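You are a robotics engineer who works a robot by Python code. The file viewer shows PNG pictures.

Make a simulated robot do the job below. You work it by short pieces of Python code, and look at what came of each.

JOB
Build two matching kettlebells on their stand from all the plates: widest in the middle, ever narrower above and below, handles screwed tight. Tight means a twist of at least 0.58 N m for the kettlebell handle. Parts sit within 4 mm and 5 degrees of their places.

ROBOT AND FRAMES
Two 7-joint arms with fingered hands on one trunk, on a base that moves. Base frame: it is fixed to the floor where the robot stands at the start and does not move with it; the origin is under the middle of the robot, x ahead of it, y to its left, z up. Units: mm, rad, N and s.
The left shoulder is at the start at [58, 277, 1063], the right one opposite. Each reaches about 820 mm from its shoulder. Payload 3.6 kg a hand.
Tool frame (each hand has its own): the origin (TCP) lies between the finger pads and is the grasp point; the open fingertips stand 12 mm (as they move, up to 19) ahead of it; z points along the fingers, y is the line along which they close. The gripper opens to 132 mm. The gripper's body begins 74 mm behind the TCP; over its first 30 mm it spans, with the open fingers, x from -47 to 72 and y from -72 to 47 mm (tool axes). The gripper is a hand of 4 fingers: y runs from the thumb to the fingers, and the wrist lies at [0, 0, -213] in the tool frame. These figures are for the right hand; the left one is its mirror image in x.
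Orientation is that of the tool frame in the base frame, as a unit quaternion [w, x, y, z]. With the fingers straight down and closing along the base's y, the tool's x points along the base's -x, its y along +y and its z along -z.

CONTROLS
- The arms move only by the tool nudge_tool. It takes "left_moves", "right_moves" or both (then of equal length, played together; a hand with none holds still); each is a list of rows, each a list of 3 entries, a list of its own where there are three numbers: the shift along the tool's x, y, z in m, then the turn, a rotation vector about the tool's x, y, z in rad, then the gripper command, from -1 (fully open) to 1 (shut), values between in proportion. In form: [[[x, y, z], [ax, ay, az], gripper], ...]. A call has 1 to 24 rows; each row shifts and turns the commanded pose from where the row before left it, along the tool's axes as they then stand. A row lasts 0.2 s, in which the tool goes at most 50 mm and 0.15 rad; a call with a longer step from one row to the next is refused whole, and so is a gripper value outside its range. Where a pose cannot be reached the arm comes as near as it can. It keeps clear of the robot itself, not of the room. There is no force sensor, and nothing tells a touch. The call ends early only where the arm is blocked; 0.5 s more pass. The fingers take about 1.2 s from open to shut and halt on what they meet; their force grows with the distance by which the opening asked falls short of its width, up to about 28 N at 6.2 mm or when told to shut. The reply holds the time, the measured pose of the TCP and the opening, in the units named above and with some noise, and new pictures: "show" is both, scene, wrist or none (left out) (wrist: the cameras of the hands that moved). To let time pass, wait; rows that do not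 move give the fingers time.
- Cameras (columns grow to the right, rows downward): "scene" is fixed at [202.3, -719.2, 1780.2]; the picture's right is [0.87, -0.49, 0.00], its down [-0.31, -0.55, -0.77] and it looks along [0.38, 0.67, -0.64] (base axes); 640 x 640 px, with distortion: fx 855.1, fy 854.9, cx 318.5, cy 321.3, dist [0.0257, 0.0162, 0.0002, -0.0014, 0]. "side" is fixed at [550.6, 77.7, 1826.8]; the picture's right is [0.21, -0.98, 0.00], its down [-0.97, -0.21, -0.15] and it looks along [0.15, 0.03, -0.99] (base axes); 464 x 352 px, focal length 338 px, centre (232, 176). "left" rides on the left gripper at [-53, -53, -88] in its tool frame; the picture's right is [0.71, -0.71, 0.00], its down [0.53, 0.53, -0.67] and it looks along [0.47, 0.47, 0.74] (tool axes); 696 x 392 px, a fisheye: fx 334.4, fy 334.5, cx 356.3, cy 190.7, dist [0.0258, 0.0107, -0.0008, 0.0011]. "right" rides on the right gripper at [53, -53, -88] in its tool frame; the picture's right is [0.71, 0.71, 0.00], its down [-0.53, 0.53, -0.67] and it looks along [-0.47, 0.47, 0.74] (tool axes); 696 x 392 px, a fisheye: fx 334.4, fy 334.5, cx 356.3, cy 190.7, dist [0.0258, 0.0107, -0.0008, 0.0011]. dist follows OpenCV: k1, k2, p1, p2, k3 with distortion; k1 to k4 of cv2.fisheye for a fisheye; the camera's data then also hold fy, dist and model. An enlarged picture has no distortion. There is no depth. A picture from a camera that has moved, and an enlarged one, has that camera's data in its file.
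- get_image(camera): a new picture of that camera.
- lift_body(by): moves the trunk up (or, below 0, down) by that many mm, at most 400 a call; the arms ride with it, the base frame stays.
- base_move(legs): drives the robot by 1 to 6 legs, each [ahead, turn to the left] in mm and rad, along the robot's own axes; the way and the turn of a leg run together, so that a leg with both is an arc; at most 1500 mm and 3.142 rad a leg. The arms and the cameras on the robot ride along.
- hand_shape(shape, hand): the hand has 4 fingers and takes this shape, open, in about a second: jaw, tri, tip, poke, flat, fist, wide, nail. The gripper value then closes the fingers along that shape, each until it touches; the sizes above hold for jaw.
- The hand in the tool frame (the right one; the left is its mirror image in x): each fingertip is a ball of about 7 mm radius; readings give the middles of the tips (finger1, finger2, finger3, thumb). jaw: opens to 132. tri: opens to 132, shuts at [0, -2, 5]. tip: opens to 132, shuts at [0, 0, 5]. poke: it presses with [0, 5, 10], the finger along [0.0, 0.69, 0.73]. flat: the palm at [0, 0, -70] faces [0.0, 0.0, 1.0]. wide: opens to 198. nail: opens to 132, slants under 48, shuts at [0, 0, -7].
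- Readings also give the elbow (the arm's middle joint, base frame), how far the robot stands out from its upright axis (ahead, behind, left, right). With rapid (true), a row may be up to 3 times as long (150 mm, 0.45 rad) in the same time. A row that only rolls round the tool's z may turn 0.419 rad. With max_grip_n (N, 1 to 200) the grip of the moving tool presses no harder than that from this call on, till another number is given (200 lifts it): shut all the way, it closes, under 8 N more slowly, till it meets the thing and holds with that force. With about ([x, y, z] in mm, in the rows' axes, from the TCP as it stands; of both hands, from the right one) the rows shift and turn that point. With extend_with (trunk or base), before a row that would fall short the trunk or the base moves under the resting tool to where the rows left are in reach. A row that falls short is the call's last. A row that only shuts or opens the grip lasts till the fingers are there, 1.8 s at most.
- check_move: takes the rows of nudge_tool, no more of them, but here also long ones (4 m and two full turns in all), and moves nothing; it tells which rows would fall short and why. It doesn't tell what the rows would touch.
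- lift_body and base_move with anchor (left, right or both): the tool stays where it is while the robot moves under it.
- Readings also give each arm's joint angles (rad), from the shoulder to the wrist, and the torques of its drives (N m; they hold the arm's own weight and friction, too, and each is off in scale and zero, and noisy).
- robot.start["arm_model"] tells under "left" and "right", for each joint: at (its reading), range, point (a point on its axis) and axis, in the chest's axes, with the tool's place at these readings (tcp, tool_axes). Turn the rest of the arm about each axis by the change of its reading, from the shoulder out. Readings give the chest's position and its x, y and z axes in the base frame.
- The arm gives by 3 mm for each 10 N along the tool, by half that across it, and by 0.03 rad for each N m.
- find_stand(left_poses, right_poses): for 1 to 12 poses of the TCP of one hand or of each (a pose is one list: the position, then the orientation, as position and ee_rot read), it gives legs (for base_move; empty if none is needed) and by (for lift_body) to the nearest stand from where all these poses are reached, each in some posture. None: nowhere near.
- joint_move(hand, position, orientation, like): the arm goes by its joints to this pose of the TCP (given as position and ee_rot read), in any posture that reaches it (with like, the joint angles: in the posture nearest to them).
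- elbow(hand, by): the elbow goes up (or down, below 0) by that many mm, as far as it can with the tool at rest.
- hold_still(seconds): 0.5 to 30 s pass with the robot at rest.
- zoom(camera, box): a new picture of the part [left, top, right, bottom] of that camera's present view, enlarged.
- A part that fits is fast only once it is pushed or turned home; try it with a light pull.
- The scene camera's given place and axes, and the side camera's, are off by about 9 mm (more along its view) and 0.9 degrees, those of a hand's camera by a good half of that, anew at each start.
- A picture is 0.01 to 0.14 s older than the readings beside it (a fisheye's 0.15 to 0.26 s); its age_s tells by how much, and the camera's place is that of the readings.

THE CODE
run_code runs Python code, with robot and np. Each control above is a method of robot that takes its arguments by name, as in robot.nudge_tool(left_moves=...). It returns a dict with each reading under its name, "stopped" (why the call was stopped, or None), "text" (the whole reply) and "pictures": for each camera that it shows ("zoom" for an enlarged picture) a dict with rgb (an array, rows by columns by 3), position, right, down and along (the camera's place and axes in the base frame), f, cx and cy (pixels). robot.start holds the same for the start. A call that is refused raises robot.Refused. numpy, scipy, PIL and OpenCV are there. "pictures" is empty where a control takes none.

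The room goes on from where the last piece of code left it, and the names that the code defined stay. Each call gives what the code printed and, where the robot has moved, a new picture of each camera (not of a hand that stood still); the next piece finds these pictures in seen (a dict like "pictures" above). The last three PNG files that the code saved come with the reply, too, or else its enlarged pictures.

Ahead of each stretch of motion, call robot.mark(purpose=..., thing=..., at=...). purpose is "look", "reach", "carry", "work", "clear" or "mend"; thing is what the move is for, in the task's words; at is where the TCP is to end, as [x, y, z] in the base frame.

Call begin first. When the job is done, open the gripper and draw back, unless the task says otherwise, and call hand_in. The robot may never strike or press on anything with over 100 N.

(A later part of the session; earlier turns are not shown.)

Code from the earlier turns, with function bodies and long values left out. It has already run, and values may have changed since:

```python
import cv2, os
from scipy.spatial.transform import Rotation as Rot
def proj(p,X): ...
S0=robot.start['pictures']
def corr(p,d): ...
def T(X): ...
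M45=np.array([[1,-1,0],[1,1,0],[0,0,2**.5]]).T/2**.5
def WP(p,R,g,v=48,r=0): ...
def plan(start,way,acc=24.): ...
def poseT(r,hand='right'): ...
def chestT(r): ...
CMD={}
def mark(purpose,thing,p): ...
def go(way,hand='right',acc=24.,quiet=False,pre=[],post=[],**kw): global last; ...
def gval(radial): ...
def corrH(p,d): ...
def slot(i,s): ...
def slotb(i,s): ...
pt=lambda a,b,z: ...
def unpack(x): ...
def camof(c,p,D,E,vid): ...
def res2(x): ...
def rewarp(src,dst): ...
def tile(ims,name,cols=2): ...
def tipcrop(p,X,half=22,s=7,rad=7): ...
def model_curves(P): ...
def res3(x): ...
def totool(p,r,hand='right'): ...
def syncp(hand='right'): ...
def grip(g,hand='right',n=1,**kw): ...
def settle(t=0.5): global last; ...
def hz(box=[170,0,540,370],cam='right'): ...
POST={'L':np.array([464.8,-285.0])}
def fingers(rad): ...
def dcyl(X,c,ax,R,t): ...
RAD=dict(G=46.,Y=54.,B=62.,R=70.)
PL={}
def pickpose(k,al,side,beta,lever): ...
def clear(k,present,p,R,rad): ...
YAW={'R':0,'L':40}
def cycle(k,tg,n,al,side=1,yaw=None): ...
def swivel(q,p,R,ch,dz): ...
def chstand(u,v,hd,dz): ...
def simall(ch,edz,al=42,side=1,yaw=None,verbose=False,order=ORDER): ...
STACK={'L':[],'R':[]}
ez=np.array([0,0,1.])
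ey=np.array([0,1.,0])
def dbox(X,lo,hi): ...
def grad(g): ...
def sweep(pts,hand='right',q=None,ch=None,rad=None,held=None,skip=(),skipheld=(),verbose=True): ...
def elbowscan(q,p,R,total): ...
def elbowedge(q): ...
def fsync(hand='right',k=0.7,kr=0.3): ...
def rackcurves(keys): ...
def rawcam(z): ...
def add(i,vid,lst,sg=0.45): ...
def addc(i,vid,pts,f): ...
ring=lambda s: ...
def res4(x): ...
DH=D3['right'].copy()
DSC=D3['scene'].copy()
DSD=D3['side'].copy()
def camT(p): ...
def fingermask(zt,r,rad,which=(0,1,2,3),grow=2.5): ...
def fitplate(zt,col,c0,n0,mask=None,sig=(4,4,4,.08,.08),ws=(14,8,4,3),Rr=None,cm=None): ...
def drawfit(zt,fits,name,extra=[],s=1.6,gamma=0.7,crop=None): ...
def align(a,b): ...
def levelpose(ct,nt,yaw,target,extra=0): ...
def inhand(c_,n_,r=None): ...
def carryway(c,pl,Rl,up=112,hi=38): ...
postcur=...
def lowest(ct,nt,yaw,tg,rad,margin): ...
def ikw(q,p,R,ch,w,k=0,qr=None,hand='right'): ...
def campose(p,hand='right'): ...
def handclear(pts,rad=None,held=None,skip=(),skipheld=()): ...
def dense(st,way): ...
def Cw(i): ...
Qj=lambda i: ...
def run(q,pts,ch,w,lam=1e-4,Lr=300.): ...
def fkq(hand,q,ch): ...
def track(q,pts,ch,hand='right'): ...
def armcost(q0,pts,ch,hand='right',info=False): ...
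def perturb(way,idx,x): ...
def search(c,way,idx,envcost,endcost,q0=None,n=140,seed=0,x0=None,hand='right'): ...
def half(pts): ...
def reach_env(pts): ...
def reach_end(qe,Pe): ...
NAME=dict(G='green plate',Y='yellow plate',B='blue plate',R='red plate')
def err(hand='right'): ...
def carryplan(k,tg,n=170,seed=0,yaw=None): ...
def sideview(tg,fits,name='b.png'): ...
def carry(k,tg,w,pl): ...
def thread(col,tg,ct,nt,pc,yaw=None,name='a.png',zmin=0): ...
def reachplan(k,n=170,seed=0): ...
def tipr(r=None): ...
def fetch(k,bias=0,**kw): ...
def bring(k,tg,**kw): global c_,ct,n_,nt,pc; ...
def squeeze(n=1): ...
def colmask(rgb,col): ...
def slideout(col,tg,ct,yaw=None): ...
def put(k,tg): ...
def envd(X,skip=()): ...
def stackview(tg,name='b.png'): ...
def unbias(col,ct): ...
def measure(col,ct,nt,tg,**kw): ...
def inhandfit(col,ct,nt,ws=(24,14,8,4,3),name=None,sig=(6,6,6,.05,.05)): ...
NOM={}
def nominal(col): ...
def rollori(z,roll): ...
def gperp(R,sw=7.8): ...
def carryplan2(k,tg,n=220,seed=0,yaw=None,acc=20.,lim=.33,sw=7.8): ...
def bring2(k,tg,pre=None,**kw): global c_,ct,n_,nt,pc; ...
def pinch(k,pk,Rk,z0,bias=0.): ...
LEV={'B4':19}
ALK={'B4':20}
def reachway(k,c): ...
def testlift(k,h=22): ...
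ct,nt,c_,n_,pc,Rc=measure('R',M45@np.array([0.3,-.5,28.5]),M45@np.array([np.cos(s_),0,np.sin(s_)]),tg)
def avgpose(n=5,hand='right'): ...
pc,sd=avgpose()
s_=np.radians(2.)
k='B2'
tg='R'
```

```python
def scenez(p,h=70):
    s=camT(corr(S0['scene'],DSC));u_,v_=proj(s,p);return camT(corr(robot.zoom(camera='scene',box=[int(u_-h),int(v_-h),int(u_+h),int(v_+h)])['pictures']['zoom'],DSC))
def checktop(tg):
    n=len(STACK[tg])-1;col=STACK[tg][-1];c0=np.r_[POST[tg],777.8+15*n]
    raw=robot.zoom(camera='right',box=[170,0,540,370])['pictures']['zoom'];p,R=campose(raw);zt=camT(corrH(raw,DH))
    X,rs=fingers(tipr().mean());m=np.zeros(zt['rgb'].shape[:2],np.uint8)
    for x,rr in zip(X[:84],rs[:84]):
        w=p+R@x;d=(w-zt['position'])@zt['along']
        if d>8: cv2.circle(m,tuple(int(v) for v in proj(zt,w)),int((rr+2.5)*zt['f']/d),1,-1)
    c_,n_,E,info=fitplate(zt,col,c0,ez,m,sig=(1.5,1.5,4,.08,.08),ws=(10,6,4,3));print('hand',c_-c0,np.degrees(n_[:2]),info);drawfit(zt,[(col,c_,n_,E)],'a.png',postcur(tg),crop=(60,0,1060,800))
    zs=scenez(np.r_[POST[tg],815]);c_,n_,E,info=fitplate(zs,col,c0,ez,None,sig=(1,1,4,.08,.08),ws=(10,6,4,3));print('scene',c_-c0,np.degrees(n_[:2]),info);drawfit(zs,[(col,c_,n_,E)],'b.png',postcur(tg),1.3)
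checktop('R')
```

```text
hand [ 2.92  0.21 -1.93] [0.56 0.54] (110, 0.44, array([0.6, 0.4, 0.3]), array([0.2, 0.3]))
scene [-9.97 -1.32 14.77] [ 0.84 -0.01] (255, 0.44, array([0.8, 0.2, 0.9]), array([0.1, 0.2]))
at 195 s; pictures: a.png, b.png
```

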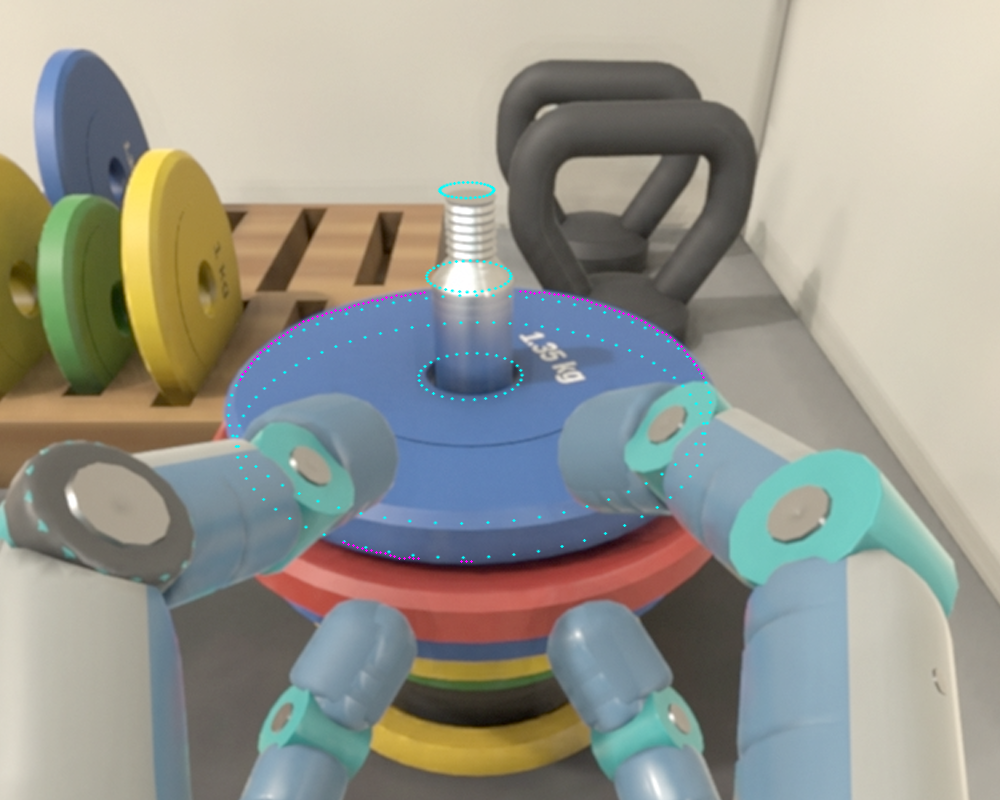

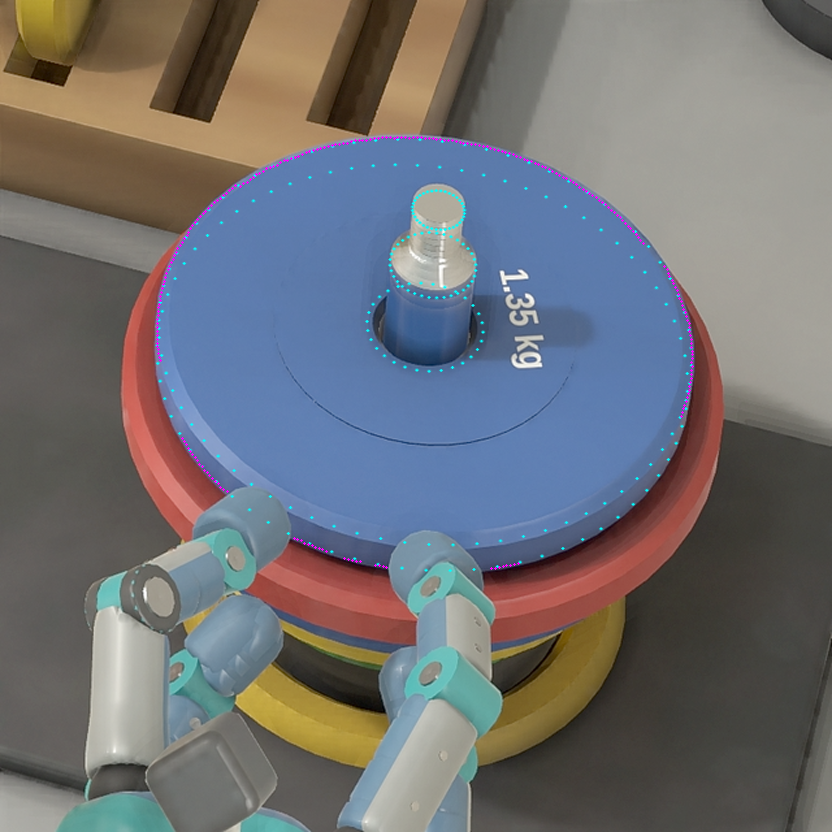

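```python
k='B3';tg='L';ok=fetch(k);print(ok)
if ok:
    NOM['B']=(M45@np.array([-1,-1,28.5]),M45@np.array([np.cos(s_),0,np.sin(s_)]))
    print(bring2(k,tg,lim=.42,sw=0))
```

```text
16 rows: every row is in reach
  cost 10.3 [ 1.88 -0.29  1.2  -0.18 -0.29  0.16  0.26  0.11 -0.48  0.07 -0.11 -0.44  0.18  0.47  0.13 -0.2  -0.29  0.06] 
   {'margin': array([0.2 , 0.8 , 1.89, 0.33, 2.05, 0.66, 0.63]), 'edge': -694, 'torso': 85, 'arm': 110, 'dqmax': np.float64(0.24), 'qend': array([ 0.79,  0.78, -0.68,  1.32,  0.81, -1.34,  1.53]), 'elbow': array([ 430., -489., 1103.])}
  sweep bad 0 elbow edge v -694 end elbow [ 431. -490. 1105.] jmargin 0.2 1 hand-stackR:21@0 hand-postR:21@3 hand-B3:28@15 hand-F2:38@9 hand-F4:56@10 hand-F3:57@10
   rows 16 err [1.95 0.7  0.78] [ 0.23  0.03 -0.07]
   pre err [ 2.52  0.18 -0.34] [0.778, 0.763, -0.642, 1.323, 0.789, -1.36, 1.518]
   rows 5 err [-0.91 -2.34  1.53] [-0.25 -0.1   0.  ]
   at plate err [-0.83 -2.03  1.54]
   rows 2 err [-1.    0.13  1.23] [-0.22 -0.21 -0.16]
   t 201.8 [20.4 13.  11.8 20. ] 27.1 [4.1, 3.6, 4.8, 3.4]
True
17 rows: every row is in reach
  cost 10.5
   {'margin': array([0.53, 1.05, 1.9 , 0.25, 1.97, 0.6 , 0.86]), 'edge': -684, 'torso': 118, 'arm': 105, 'dqmax': np.float64(0.29), 'qend': array([-0.52,  0.84, -0.47,  2.04,  0.67,  0.46,  2.15]), 'elbow': array([  95., -615., 1047.])}
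  sweep bad 0 elbow edge v -684 end elbow [  95. -615. 1046.] jmargin 0.25 4 hand-postL:16@13 hand-stackL:45@13 plate-postL:56@10 plate-F4:66@0 plate-stackL:78@13 plate-F5:82@0
   rows 18 err [-1.32  1.84 -3.8 ] [-0.7   0.5  -0.25]
  tips [19.6 11.  11.8 18.7] 26.1 [-0.538, 0.813, -0.449, 2.054, 0.63, 0.426, 2.159]
  plate [ 465.34 -283.77  911.44] normal [0.2 0.1] in hand [ 0.17 -0.88 29.99] [0.23 1.36] (230, 0.05, array([0.2, 0.2, 0.1]), array([0.2, 0.1])) cam err [-0.44  1.38 -3.33]
True
at 206 s; pictures: scene, right, side, a.png, b.png
```

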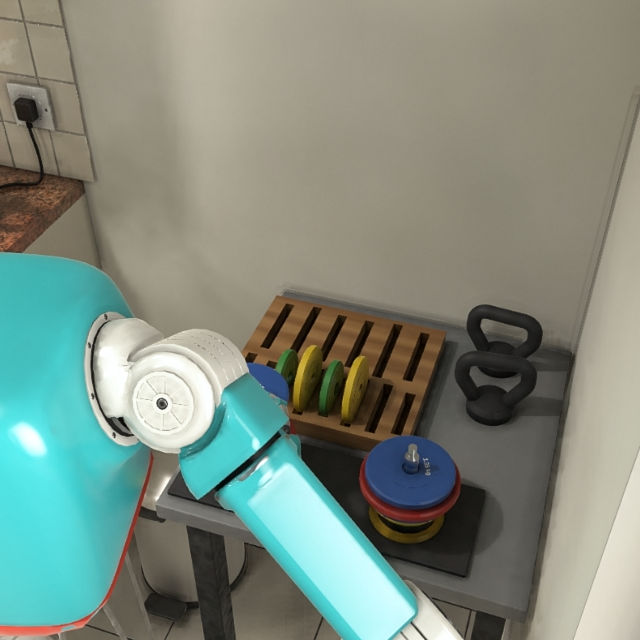

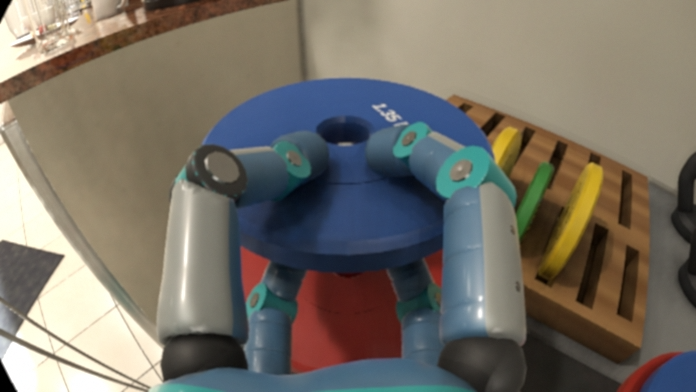

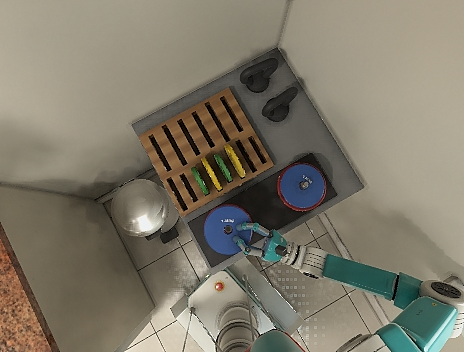

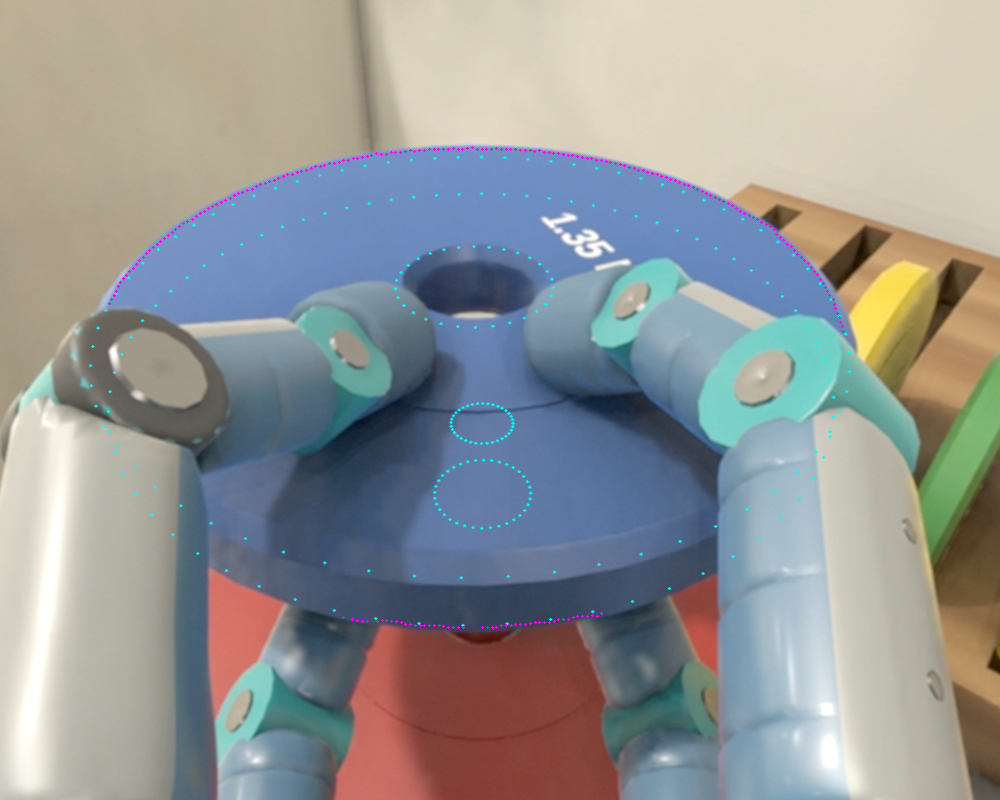

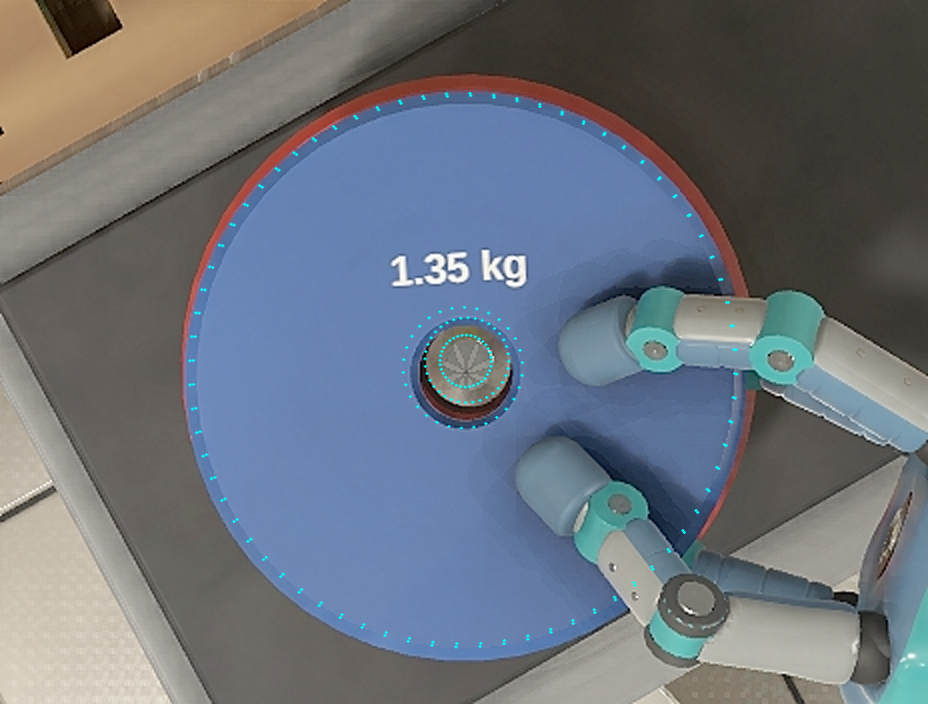

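```python
print(put(k,tg),STACK)
```

```text
release at 875.0 {'table': 85, 'mat': 80, 'stackL': 3, 'stackR': 83}
   {'margin': array([0.64, 1.2 , 2.03, 0.51, 2.24, 1.48, 0.81]), 'edge': -678, 'torso': 151, 'arm': 90, 'dqmax': np.float64(0.05), 'qend': array([-0.46,  0.79, -0.53,  1.89,  0.59,  0.53,  2.2 ]), 'elbow': array([ 103., -603., 1029.])}
   rows 4 err [-0.63  0.06  0.85] [-0.19  0.13 -0.17]
   down err [-0.39 -0.13  1.82] [[19.6, 0.1, 4.3], [0.5, 11.0, 3.9], [-11.8, 0.2, 4.8], [-0.1, -18.7, 4.4]] [2.77, 4.38, 5.29, 10.29, -0.33, 3.68, 0.0]
   slide [16. 32. 46.] [np.float64(-2.0), np.float64(-7.0), np.float64(-14.0)]
   rows 6 err [-1.99  0.94  0.24] [ 0.09 -0.21 -0.17]
  out True [-0.607, 0.888, -0.559, 1.868, 0.56, 0.742, 2.215] [  78. -628. 1065.]
True {'L': ['G', 'Y', 'B', 'R', 'B'], 'R': ['G', 'Y', 'B', 'R', 'B']}
at 211 s; pictures: scene, right, side, a.png, b.png
```

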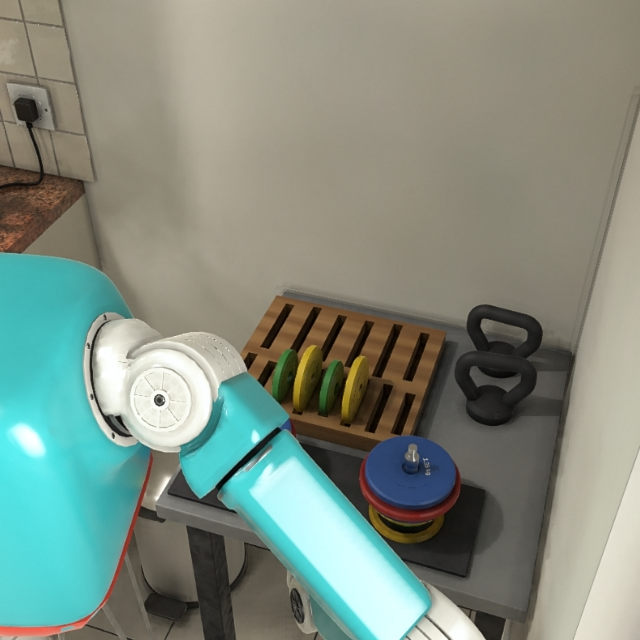

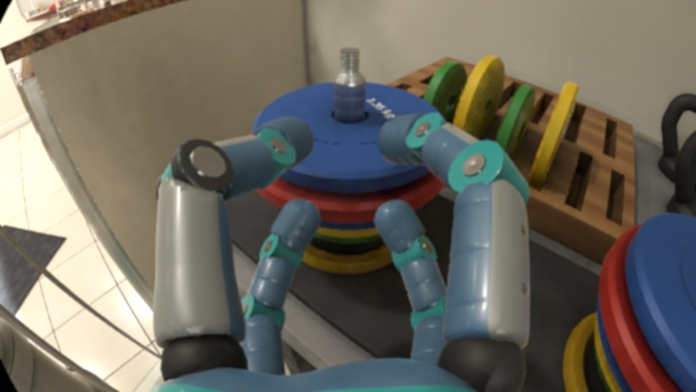

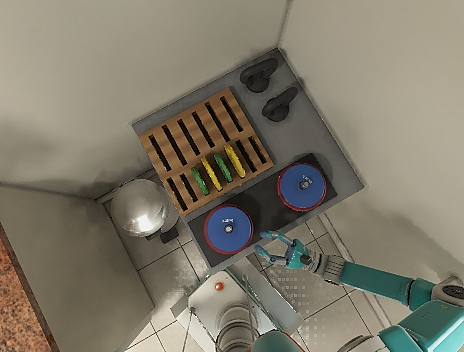

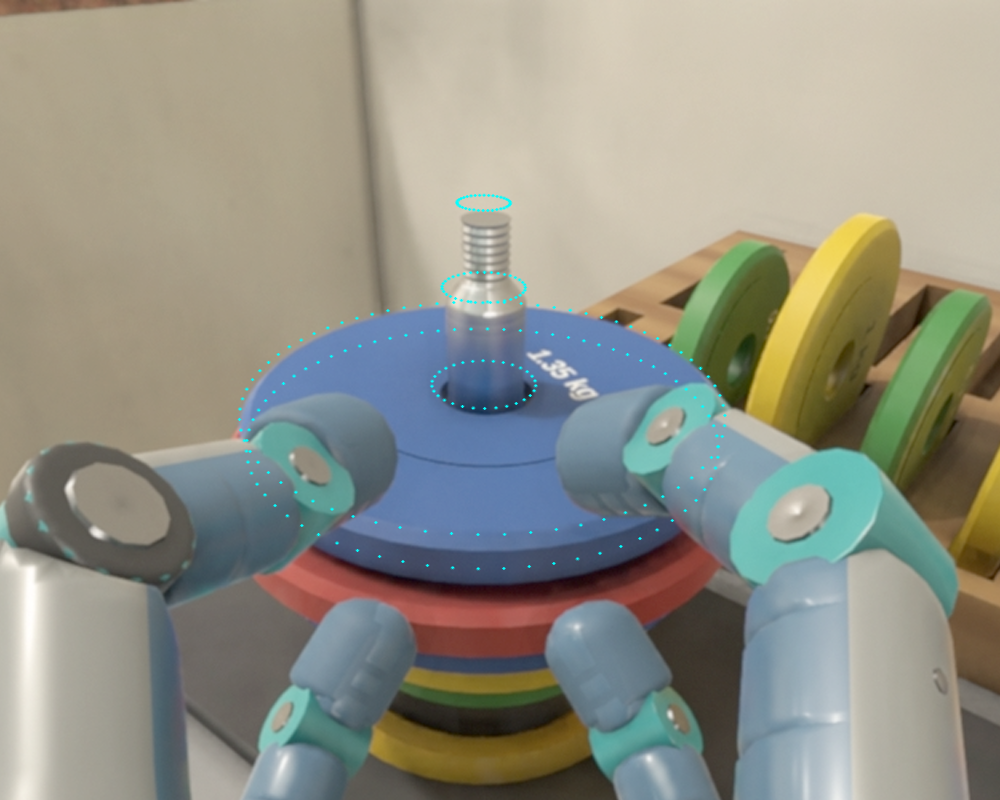

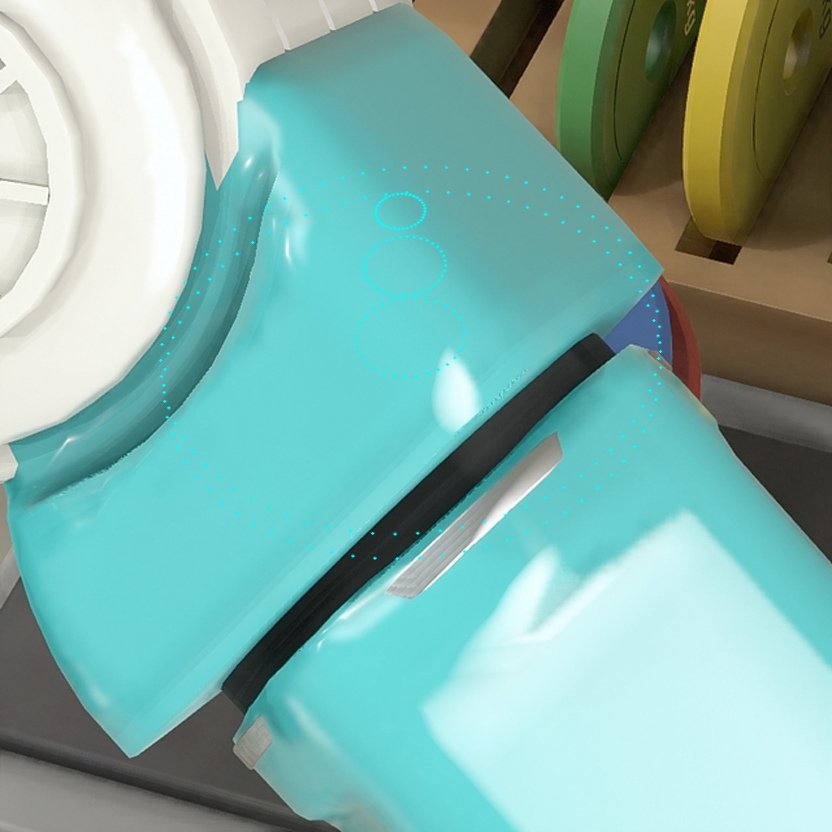

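```python
def topz(p,h=30):
    s=camT(corr(S0['side'],DSD));u_,v_=proj(s,p);return camT(corr(robot.zoom(camera='side',box=[int(u_-h*4/3),int(v_-h),int(u_+h*4/3),int(v_+h)])['pictures']['zoom'],DSD))
ims=[]
for t_ in 'LR':
    zs=topz(np.r_[POST[t_],860],24);n=len(STACK[t_])-1
    c_,n_,E,info=fitplate(zs,'B',np.r_[POST[t_],777.8+15*n],ez,None,sig=(4,4,.2,.005,.005),ws=(20,10,4,3));print(t_,c_,info)
    drawfit(zs,[('B',c_,n_,E)],'c%s.png'%t_,postcur(t_),1)
zt=camT(hz());drawfit(zt,[('B',np.r_[POST['L'],837.8],ez,[])],'a.png',postcur('L'),crop=(60,0,1060,800));print(zt.get('age_s'))
```

```text
L [ 463.3  -286.86  857.43] (340, 0.01, array([0. , 0. , 0.5]), array([0.3, 0.3]))
R [ 465.49 -529.58  857.01] (327, 0.04, array([0.1, 0.2, 0.9]), array([0.4, 0.4]))
0.198
at 211 s; pictures: cL.png, cR.png, a.png
```

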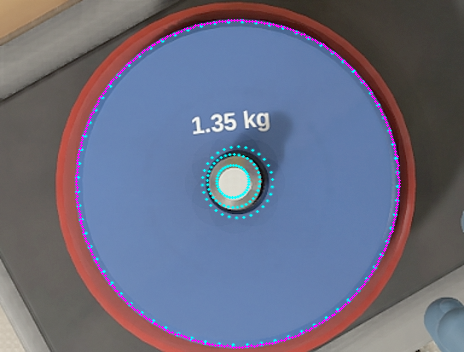

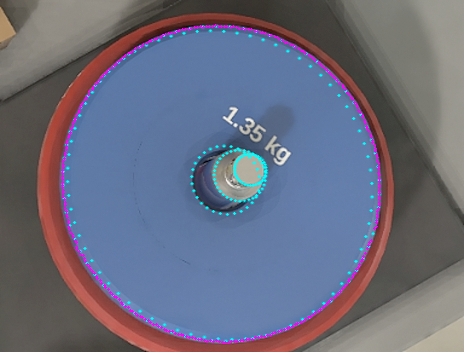

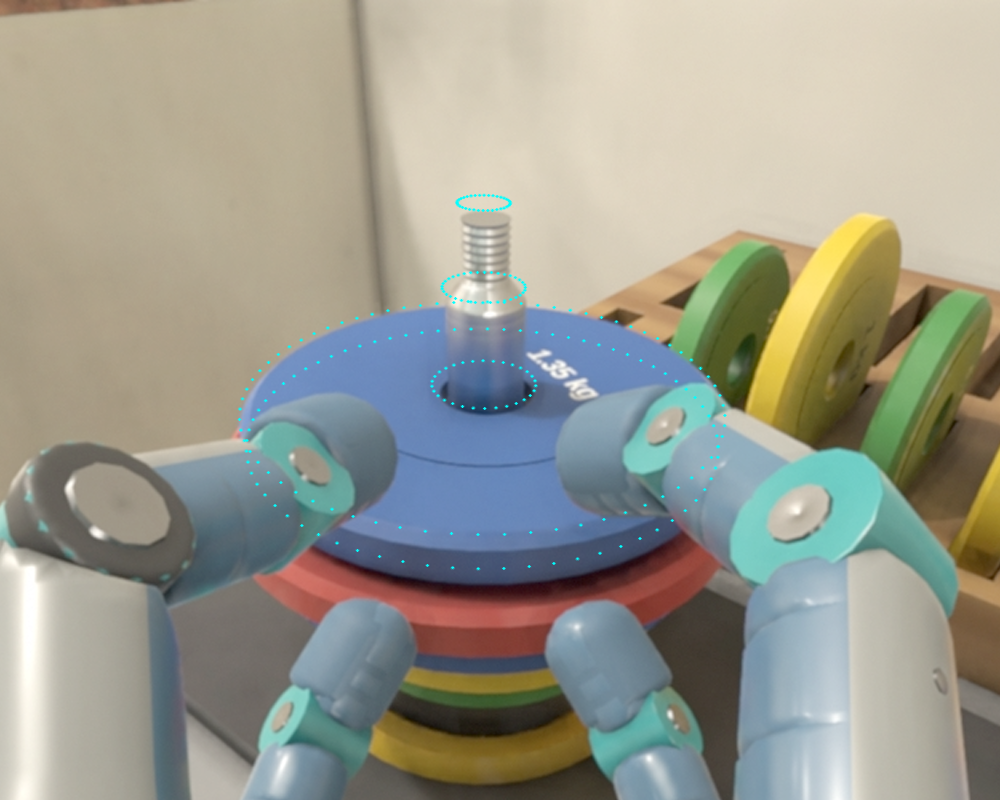

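```python
for kk in('F2','F3','F4','F5'): ALK[kk]=22
k='F2';tg='R';ok=fetch(k);print(ok)
```

```text
14 rows: every row is in reach
  cost 9.3 [ 0.31  0.26  0.09 -0.9  -0.38  0.2   0.7  -0.04 -0.31 -1.06  0.35 -0.07 -0.22  0.71 -0.36 -0.75 -0.3  -0.65] 
   {'margin': array([0.42, 1.18, 2.06, 0.28, 1.98, 0.8 , 0.84]), 'edge': -703, 'torso': 148, 'arm': 123, 'dqmax': np.float64(0.27), 'qend': array([ 0.24,  1.12, -0.44,  1.93,  0.88, -1.21,  1.63]), 'elbow': array([ 306., -620., 1103.])}
  sweep bad 0 elbow edge v -700 end elbow [ 305. -618. 1098.] jmargin 0.28 4 hand-stackL:25@0 hand-F2:26@13 hand-F3:45@13 hand-postL:47@3 hand-F4:58@12 hand-stackR:64@4
   rows 14 err [-0.79  0.03  1.95] [-0.1  -0.21 -0.17]
   pre err [-0.24 -0.87  1.59] [0.229, 1.129, -0.436, 1.95, 0.876, -1.215, 1.648]
   rows 4 err [-0.67 -0.85 -0.54] [-0.1  -0.21 -0.17]
   at plate err [-0.38 -1.15 -1.15]
   rows 2 err [-0.8  -1.   -0.54] [-0.1  -0.21 -0.17]
False
at 217 s; pictures: scene, right, side, a.png
```

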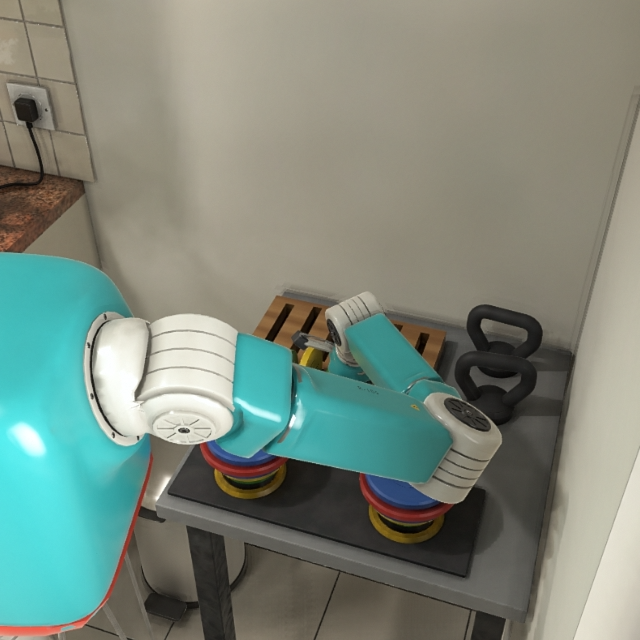

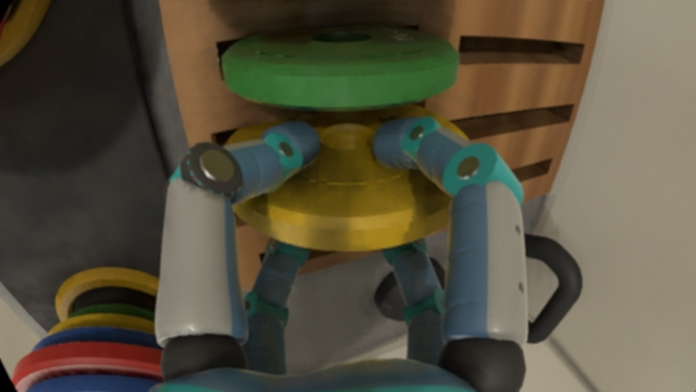

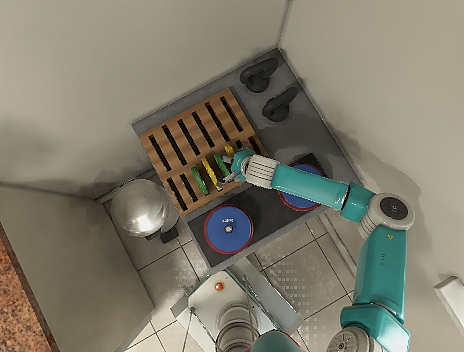

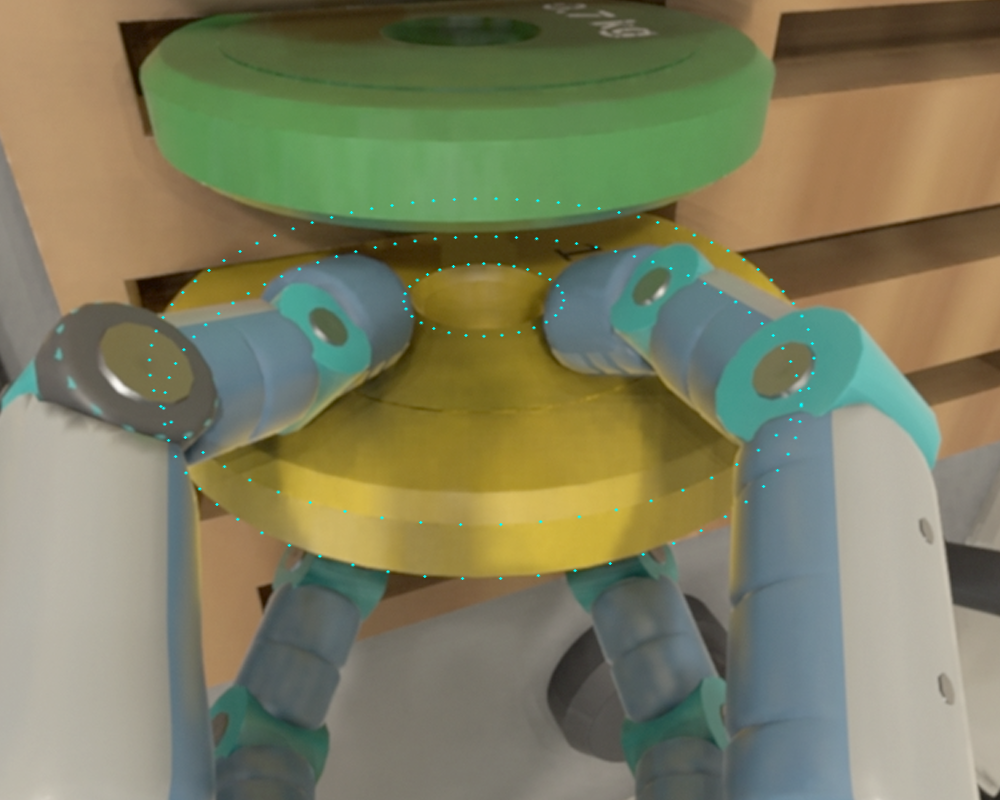

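```python
print(tipr(),last['right_grip_width'],last['stopped']);squeeze();zt=camT(hz());drawfit(zt,[(PL[k]['col'],PL[k]['c'],ey,[])],'a.png',crop=(60,150,1060,950))
```

```text
[24.3 17.6 21.7 23.9] 30.8 None
   t 217.7 [19.3 14.5 14.9 17.8] 28.0 [3.2, 3.3, 1.3, 2.7]
at 218 s; pictures: scene, side, a.png
```

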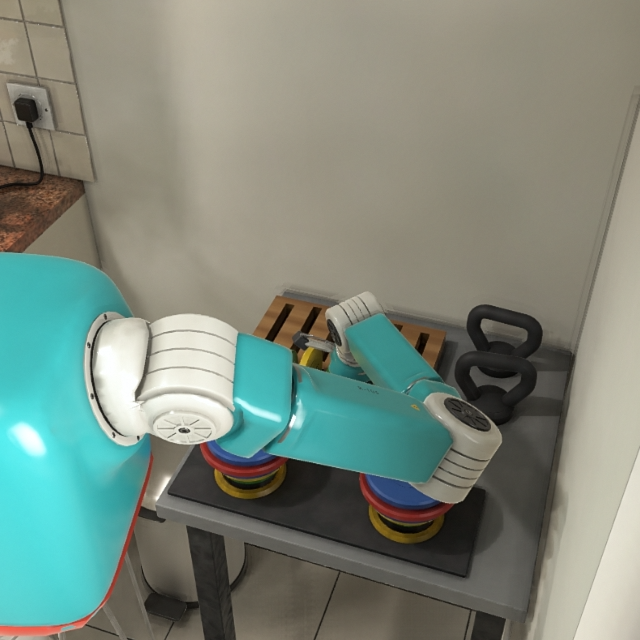

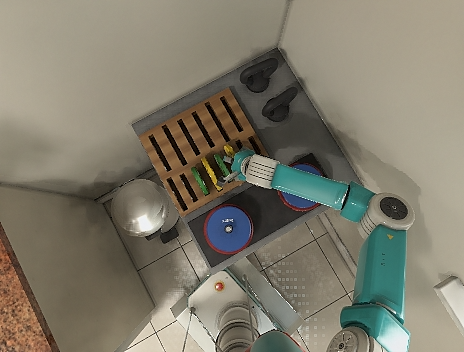

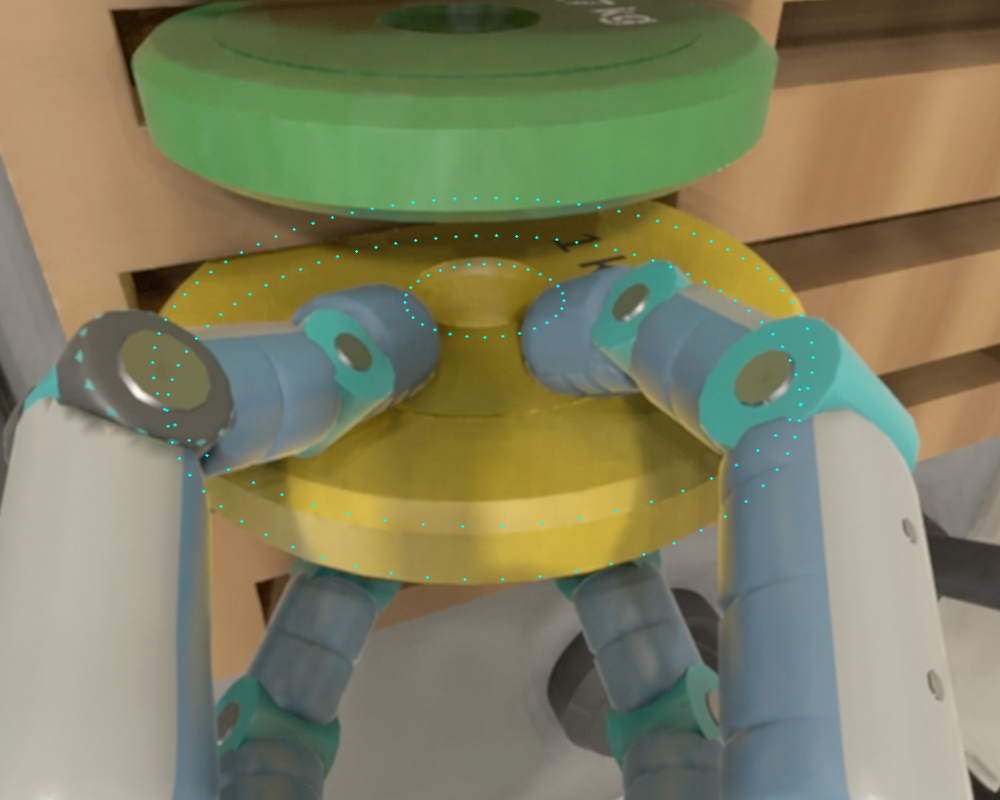

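```python
def pinch(k,pk,Rk,z0,bias=0.):
    e=err();CMD['right']['p']=CMD['right']['p']+e*[.6,.8,.4];tgt=pk+[0,bias,0]
    r=go([WP(tgt,Rk,gval(26),v=19)],quiet=True);e=err();print('   at plate err',e)
    if r['stopped'] is None and abs(e[1])<4 and np.linalg.norm(e)<5:
        if abs(e[1])>1.2: CMD['right']['p']=CMD['right']['p']+e*[0,.8,0]
        r=go([],pre=[(tgt,Rk,gval(24)),(tgt,Rk,1.0)],quiet=True)
        return r['stopped'] is None and 12<tipr().mean()<24
    return False
print(bring2(k,tg,lim=.45,sw=0))
```

```text
18 rows: every row is in reach
  cost 10.4
   {'margin': array([0.31, 0.79, 2.06, 0.29, 1.79, 0.82, 0.64]), 'edge': -705, 'torso': 89, 'arm': 122, 'dqmax': np.float64(0.22), 'qend': array([-0.84,  0.38,  0.14,  1.97,  0.52,  0.43,  2.34]), 'elbow': array([ -36., -522., 1037.])}
  sweep bad 0 elbow edge v -705 end elbow [ -36. -522. 1037.] jmargin 0.29 4 hand-postR:17@14 plate-F3:26@0 hand-stackR:30@14 plate-F4:42@4 plate-postR:49@12 plate-stackR:63@14
   rows 18 err [-0.19  1.7   0.5 ] [-0.25  0.53 -0.04]
  tips [18.4 14.5 14.6 17.1] 28.1 [-0.846, 0.374, 0.147, 1.983, 0.506, 0.407, 2.34]
  plate [ 463.05 -533.43  915.  ] normal [0.2  0.72] in hand [-0.01 -0.96 28.56] [-0.38  1.94] (211, 0.44, array([0.2, 0.1, 0.1]), array([0.1, 0.1])) cam err [ 0.21 -0.02  0.64]
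True
at 223 s; pictures: scene, right, side, a.png, b.png
```

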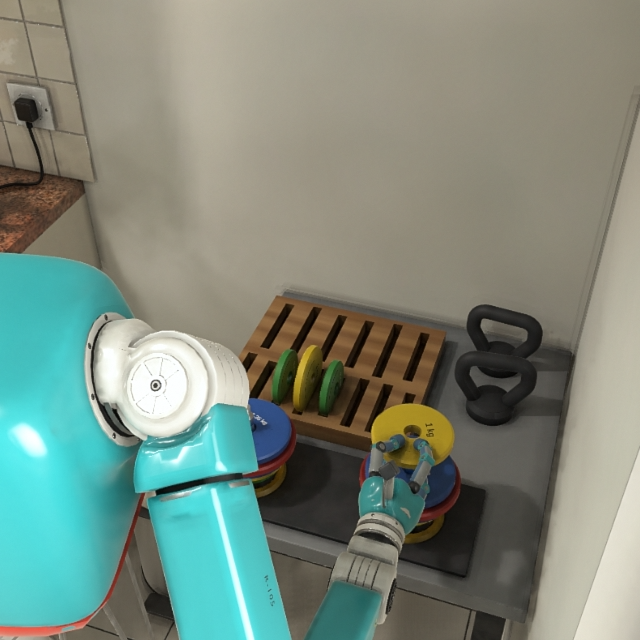

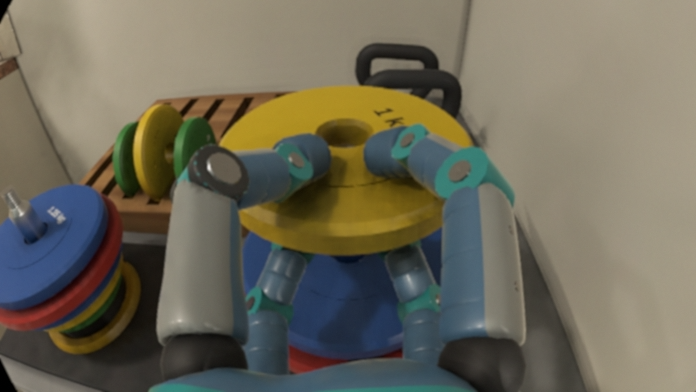

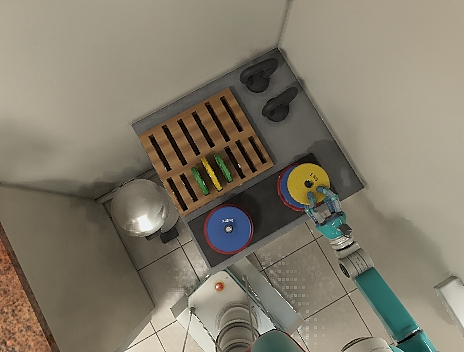

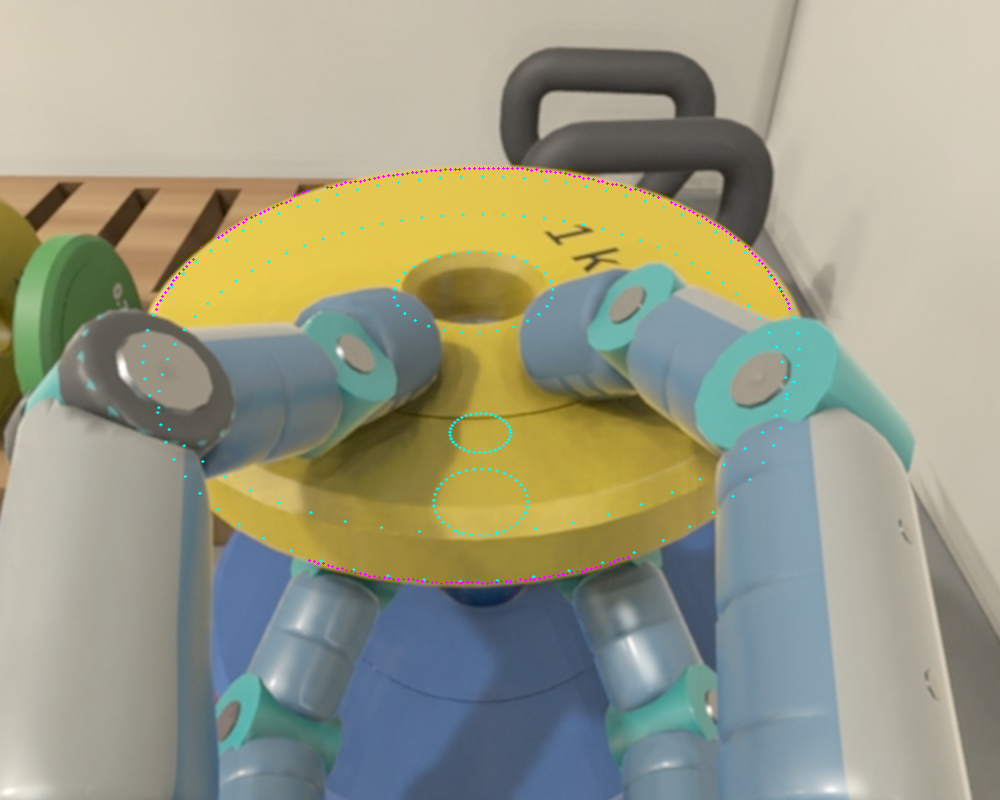

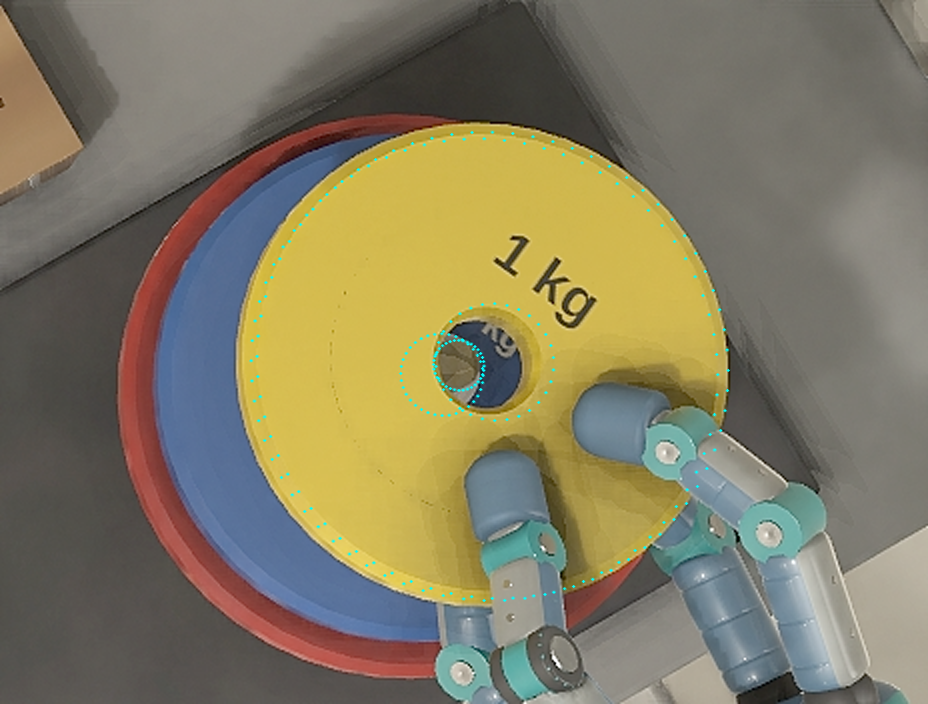

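```python
def pitch(R,yaw,deg):
    y=np.radians(yaw);return Rot.from_rotvec(np.radians(deg)*np.array([np.sin(y),-np.cos(y),0])).as_matrix()@R
def stackclear(p,R,rad):
    X,rs=fingers(rad);o=envd(p+X@R.T);return min((o[k]-rs).min() for k in('table','mat','stackL','stackR'))
def thread2(col,tg,ct,nt,pc,extra,zmin,dry=False):
    yaw=YAW[tg];c=CMD['right'];e=0.6*(pc-c['p'])+0.4*(poseT(last)[0]-c['p'])
    P_=lambda zc,ex:levelpose(ct,nt,yaw,np.r_[POST[tg],zc],ex)
    zrel=next(z for z in np.arange(zmin,900.) if stackclear(*P_(z,extra),15.5)>=4);print('  release at',zrel,'clear',stackclear(*P_(zrel,extra),15.5))
    way=[WP(*P_(904,extra*.6),1,v=12),WP(*P_(zrel,extra),1,v=11)]
    if dry: return way
    c['p']=c['p']+e*[.75,.75,.9]
    inf=armcost(np.array(last['right_joint angles']),plan(c,way),chestT(last),info=True);print('  ',inf)
    mark('carry',NAME[col],way[-1]['p']);r=go(way,quiet=True);e=err();print('   down err',e,tipr())
    return r['stopped'] is None and -4<e[2]<2.5 and np.linalg.norm(e[:2])<4
def slideplan(col,tg,ct,p3,R3,dp):
    yaw=YAW[tg];y=np.radians(yaw);d=np.array([np.cos(y),np.sin(y),0]);g_=gval(23)
    below=RAD[STACK[tg][-1]];lev=(M45.T@ct)[2]-5;L=RAD[col]-lev+7;Lt=max(L,below-lev+7)+20
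    ws=[L*.3,L*.65,L];Rs=[pitch(R3,yaw,dp*f) for f in(.7,1,1)]
    zs=[next(dz for dz in np.arange(-24,8.) if stackclear(p3-d*w+[0,0,dz],R,23)>=3) for w,R in zip(ws,Rs)];zs=[max(zs[i:]) for i in range(3)];print('   slide',np.round(ws),zs,'open clear',stackclear(p3,R3,23))
    return [WP(p3-d*w+[0,0,z_],R,g_,v=15,r=4) for w,z_,R in zip(ws,zs,Rs)]+[WP(p3-d*Lt+[0,0,zs[-1]+6],Rs[-1],gval(26),v=22)]
def slideout2(col,tg,ct,dp):
    c=CMD['right'];e=err();c['p']=c['p']+e*[0,0,.5];p3=c['p'].copy();way=slideplan(col,tg,ct,p3,c['R'],dp);mark('clear',NAME[col],way[-1]['p'])
    r=go(way,pre=[(p3,c['R'],gval(23))],quiet=True);STACK[tg].append(col);return r['stopped'] is None
for ex in(-4,-7,-10):
    w=thread2('Y',tg,ct,nt,pc,ex,878,dry=True);w2=slideplan('Y',tg,ct,w[-1]['p'],w[-1]['R'],-8)
    print(armcost(np.array(last['right_joint angles']),plan(CMD['right'],w)+plan(w[-1],w2),chestT(last),info=True))
```

```text
  release at 885.0 clear 4.213118129391548
   slide [12. 26. 39.] [np.float64(-3.0), np.float64(-7.0), np.float64(-12.0)] open clear 1.6521366111905742
{'margin': array([0.13, 0.78, 2.42, 0.48, 2.33, 1.61, 0.64]), 'edge': -587, 'torso': 83, 'arm': 130, 'dqmax': np.float64(0.05), 'qend': array([-1.03,  0.39,  0.11,  2.03,  0.52,  0.34,  2.36]), 'elbow': array([ -77., -521., 1081.])}
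  release at 882.0 clear 4.761013729089452
   slide [12. 26. 39.] [np.float64(-3.0), np.float64(-6.0), np.float64(-11.0)] open clear 2.1166257550510554
{'margin': array([0.11, 0.78, 2.4 , 0.44, 2.32, 1.62, 0.65]), 'edge': -587, 'torso': 83, 'arm': 133, 'dqmax': np.float64(0.05), 'qend': array([-1.04,  0.39,  0.12,  2.07,  0.53,  0.26,  2.35]), 'elbow': array([ -79., -521., 1084.])}
  release at 878.0 clear 4.038109371871764
   slide [12. 26. 39.] [np.float64(-2.0), np.float64(-4.0), np.float64(-8.0)] open clear 1.2950127492346741
{'margin': array([0.1 , 0.78, 2.38, 0.4 , 2.31, 1.63, 0.66]), 'edge': -587, 'torso': 82, 'arm': 135, 'dqmax': np.float64(0.06), 'qend': array([-1.05,  0.39,  0.14,  2.11,  0.55,  0.18,  2.35]), 'elbow': array([ -82., -521., 1087.])}
at 223 s; pictures: none, as the robot has not moved
```

```python
def put2(k,tg,extra,zmin,dp):
    col=PL[k]['col']
    if thread2(col,tg,ct,nt,pc,extra,zmin):
        ok=slideout2(col,tg,ct,dp);print('  out',ok,last['right_joint angles'],T(last['right_elbow']).round());stackview(tg);return ok
    print('threading not clean');stackview(tg);return False
print(put2(k,tg,-7,881,-5),STACK)
```

```text
release at 882.0 clear 4.761013729089452
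   {'margin': array([0.31, 0.78, 2.41, 0.52, 2.34, 1.62, 0.66]), 'edge': -587, 'torso': 88, 'arm': 133, 'dqmax': np.float64(0.04), 'qend': array([-0.83,  0.38,  0.14,  1.96,  0.52,  0.29,  2.34]), 'elbow': array([ -32., -523., 1033.])}
   rows 5 err [ 0.52  0.86 -0.65] [-0.11  0.15 -0.07]
   down err [ 0.86  1.05 -0.34] [18.4 14.5 14.6 17.7]
   slide [12. 26. 39.] [np.float64(-2.0), np.float64(-5.0), np.float64(-10.0)] open clear 1.9596459461747866
   rows 6 err [-0.75  0.56 -2.58] [-0.01 -0.05  0.16]
  out True [-1.026, 0.401, 0.096, 2.026, 0.538, 0.354, 2.337] [ -79. -522. 1082.]
True {'L': ['G', 'Y', 'B', 'R', 'B'], 'R': ['G', 'Y', 'B', 'R', 'B', 'Y']}
at 227 s; pictures: scene, right, side, a.png, b.png
```

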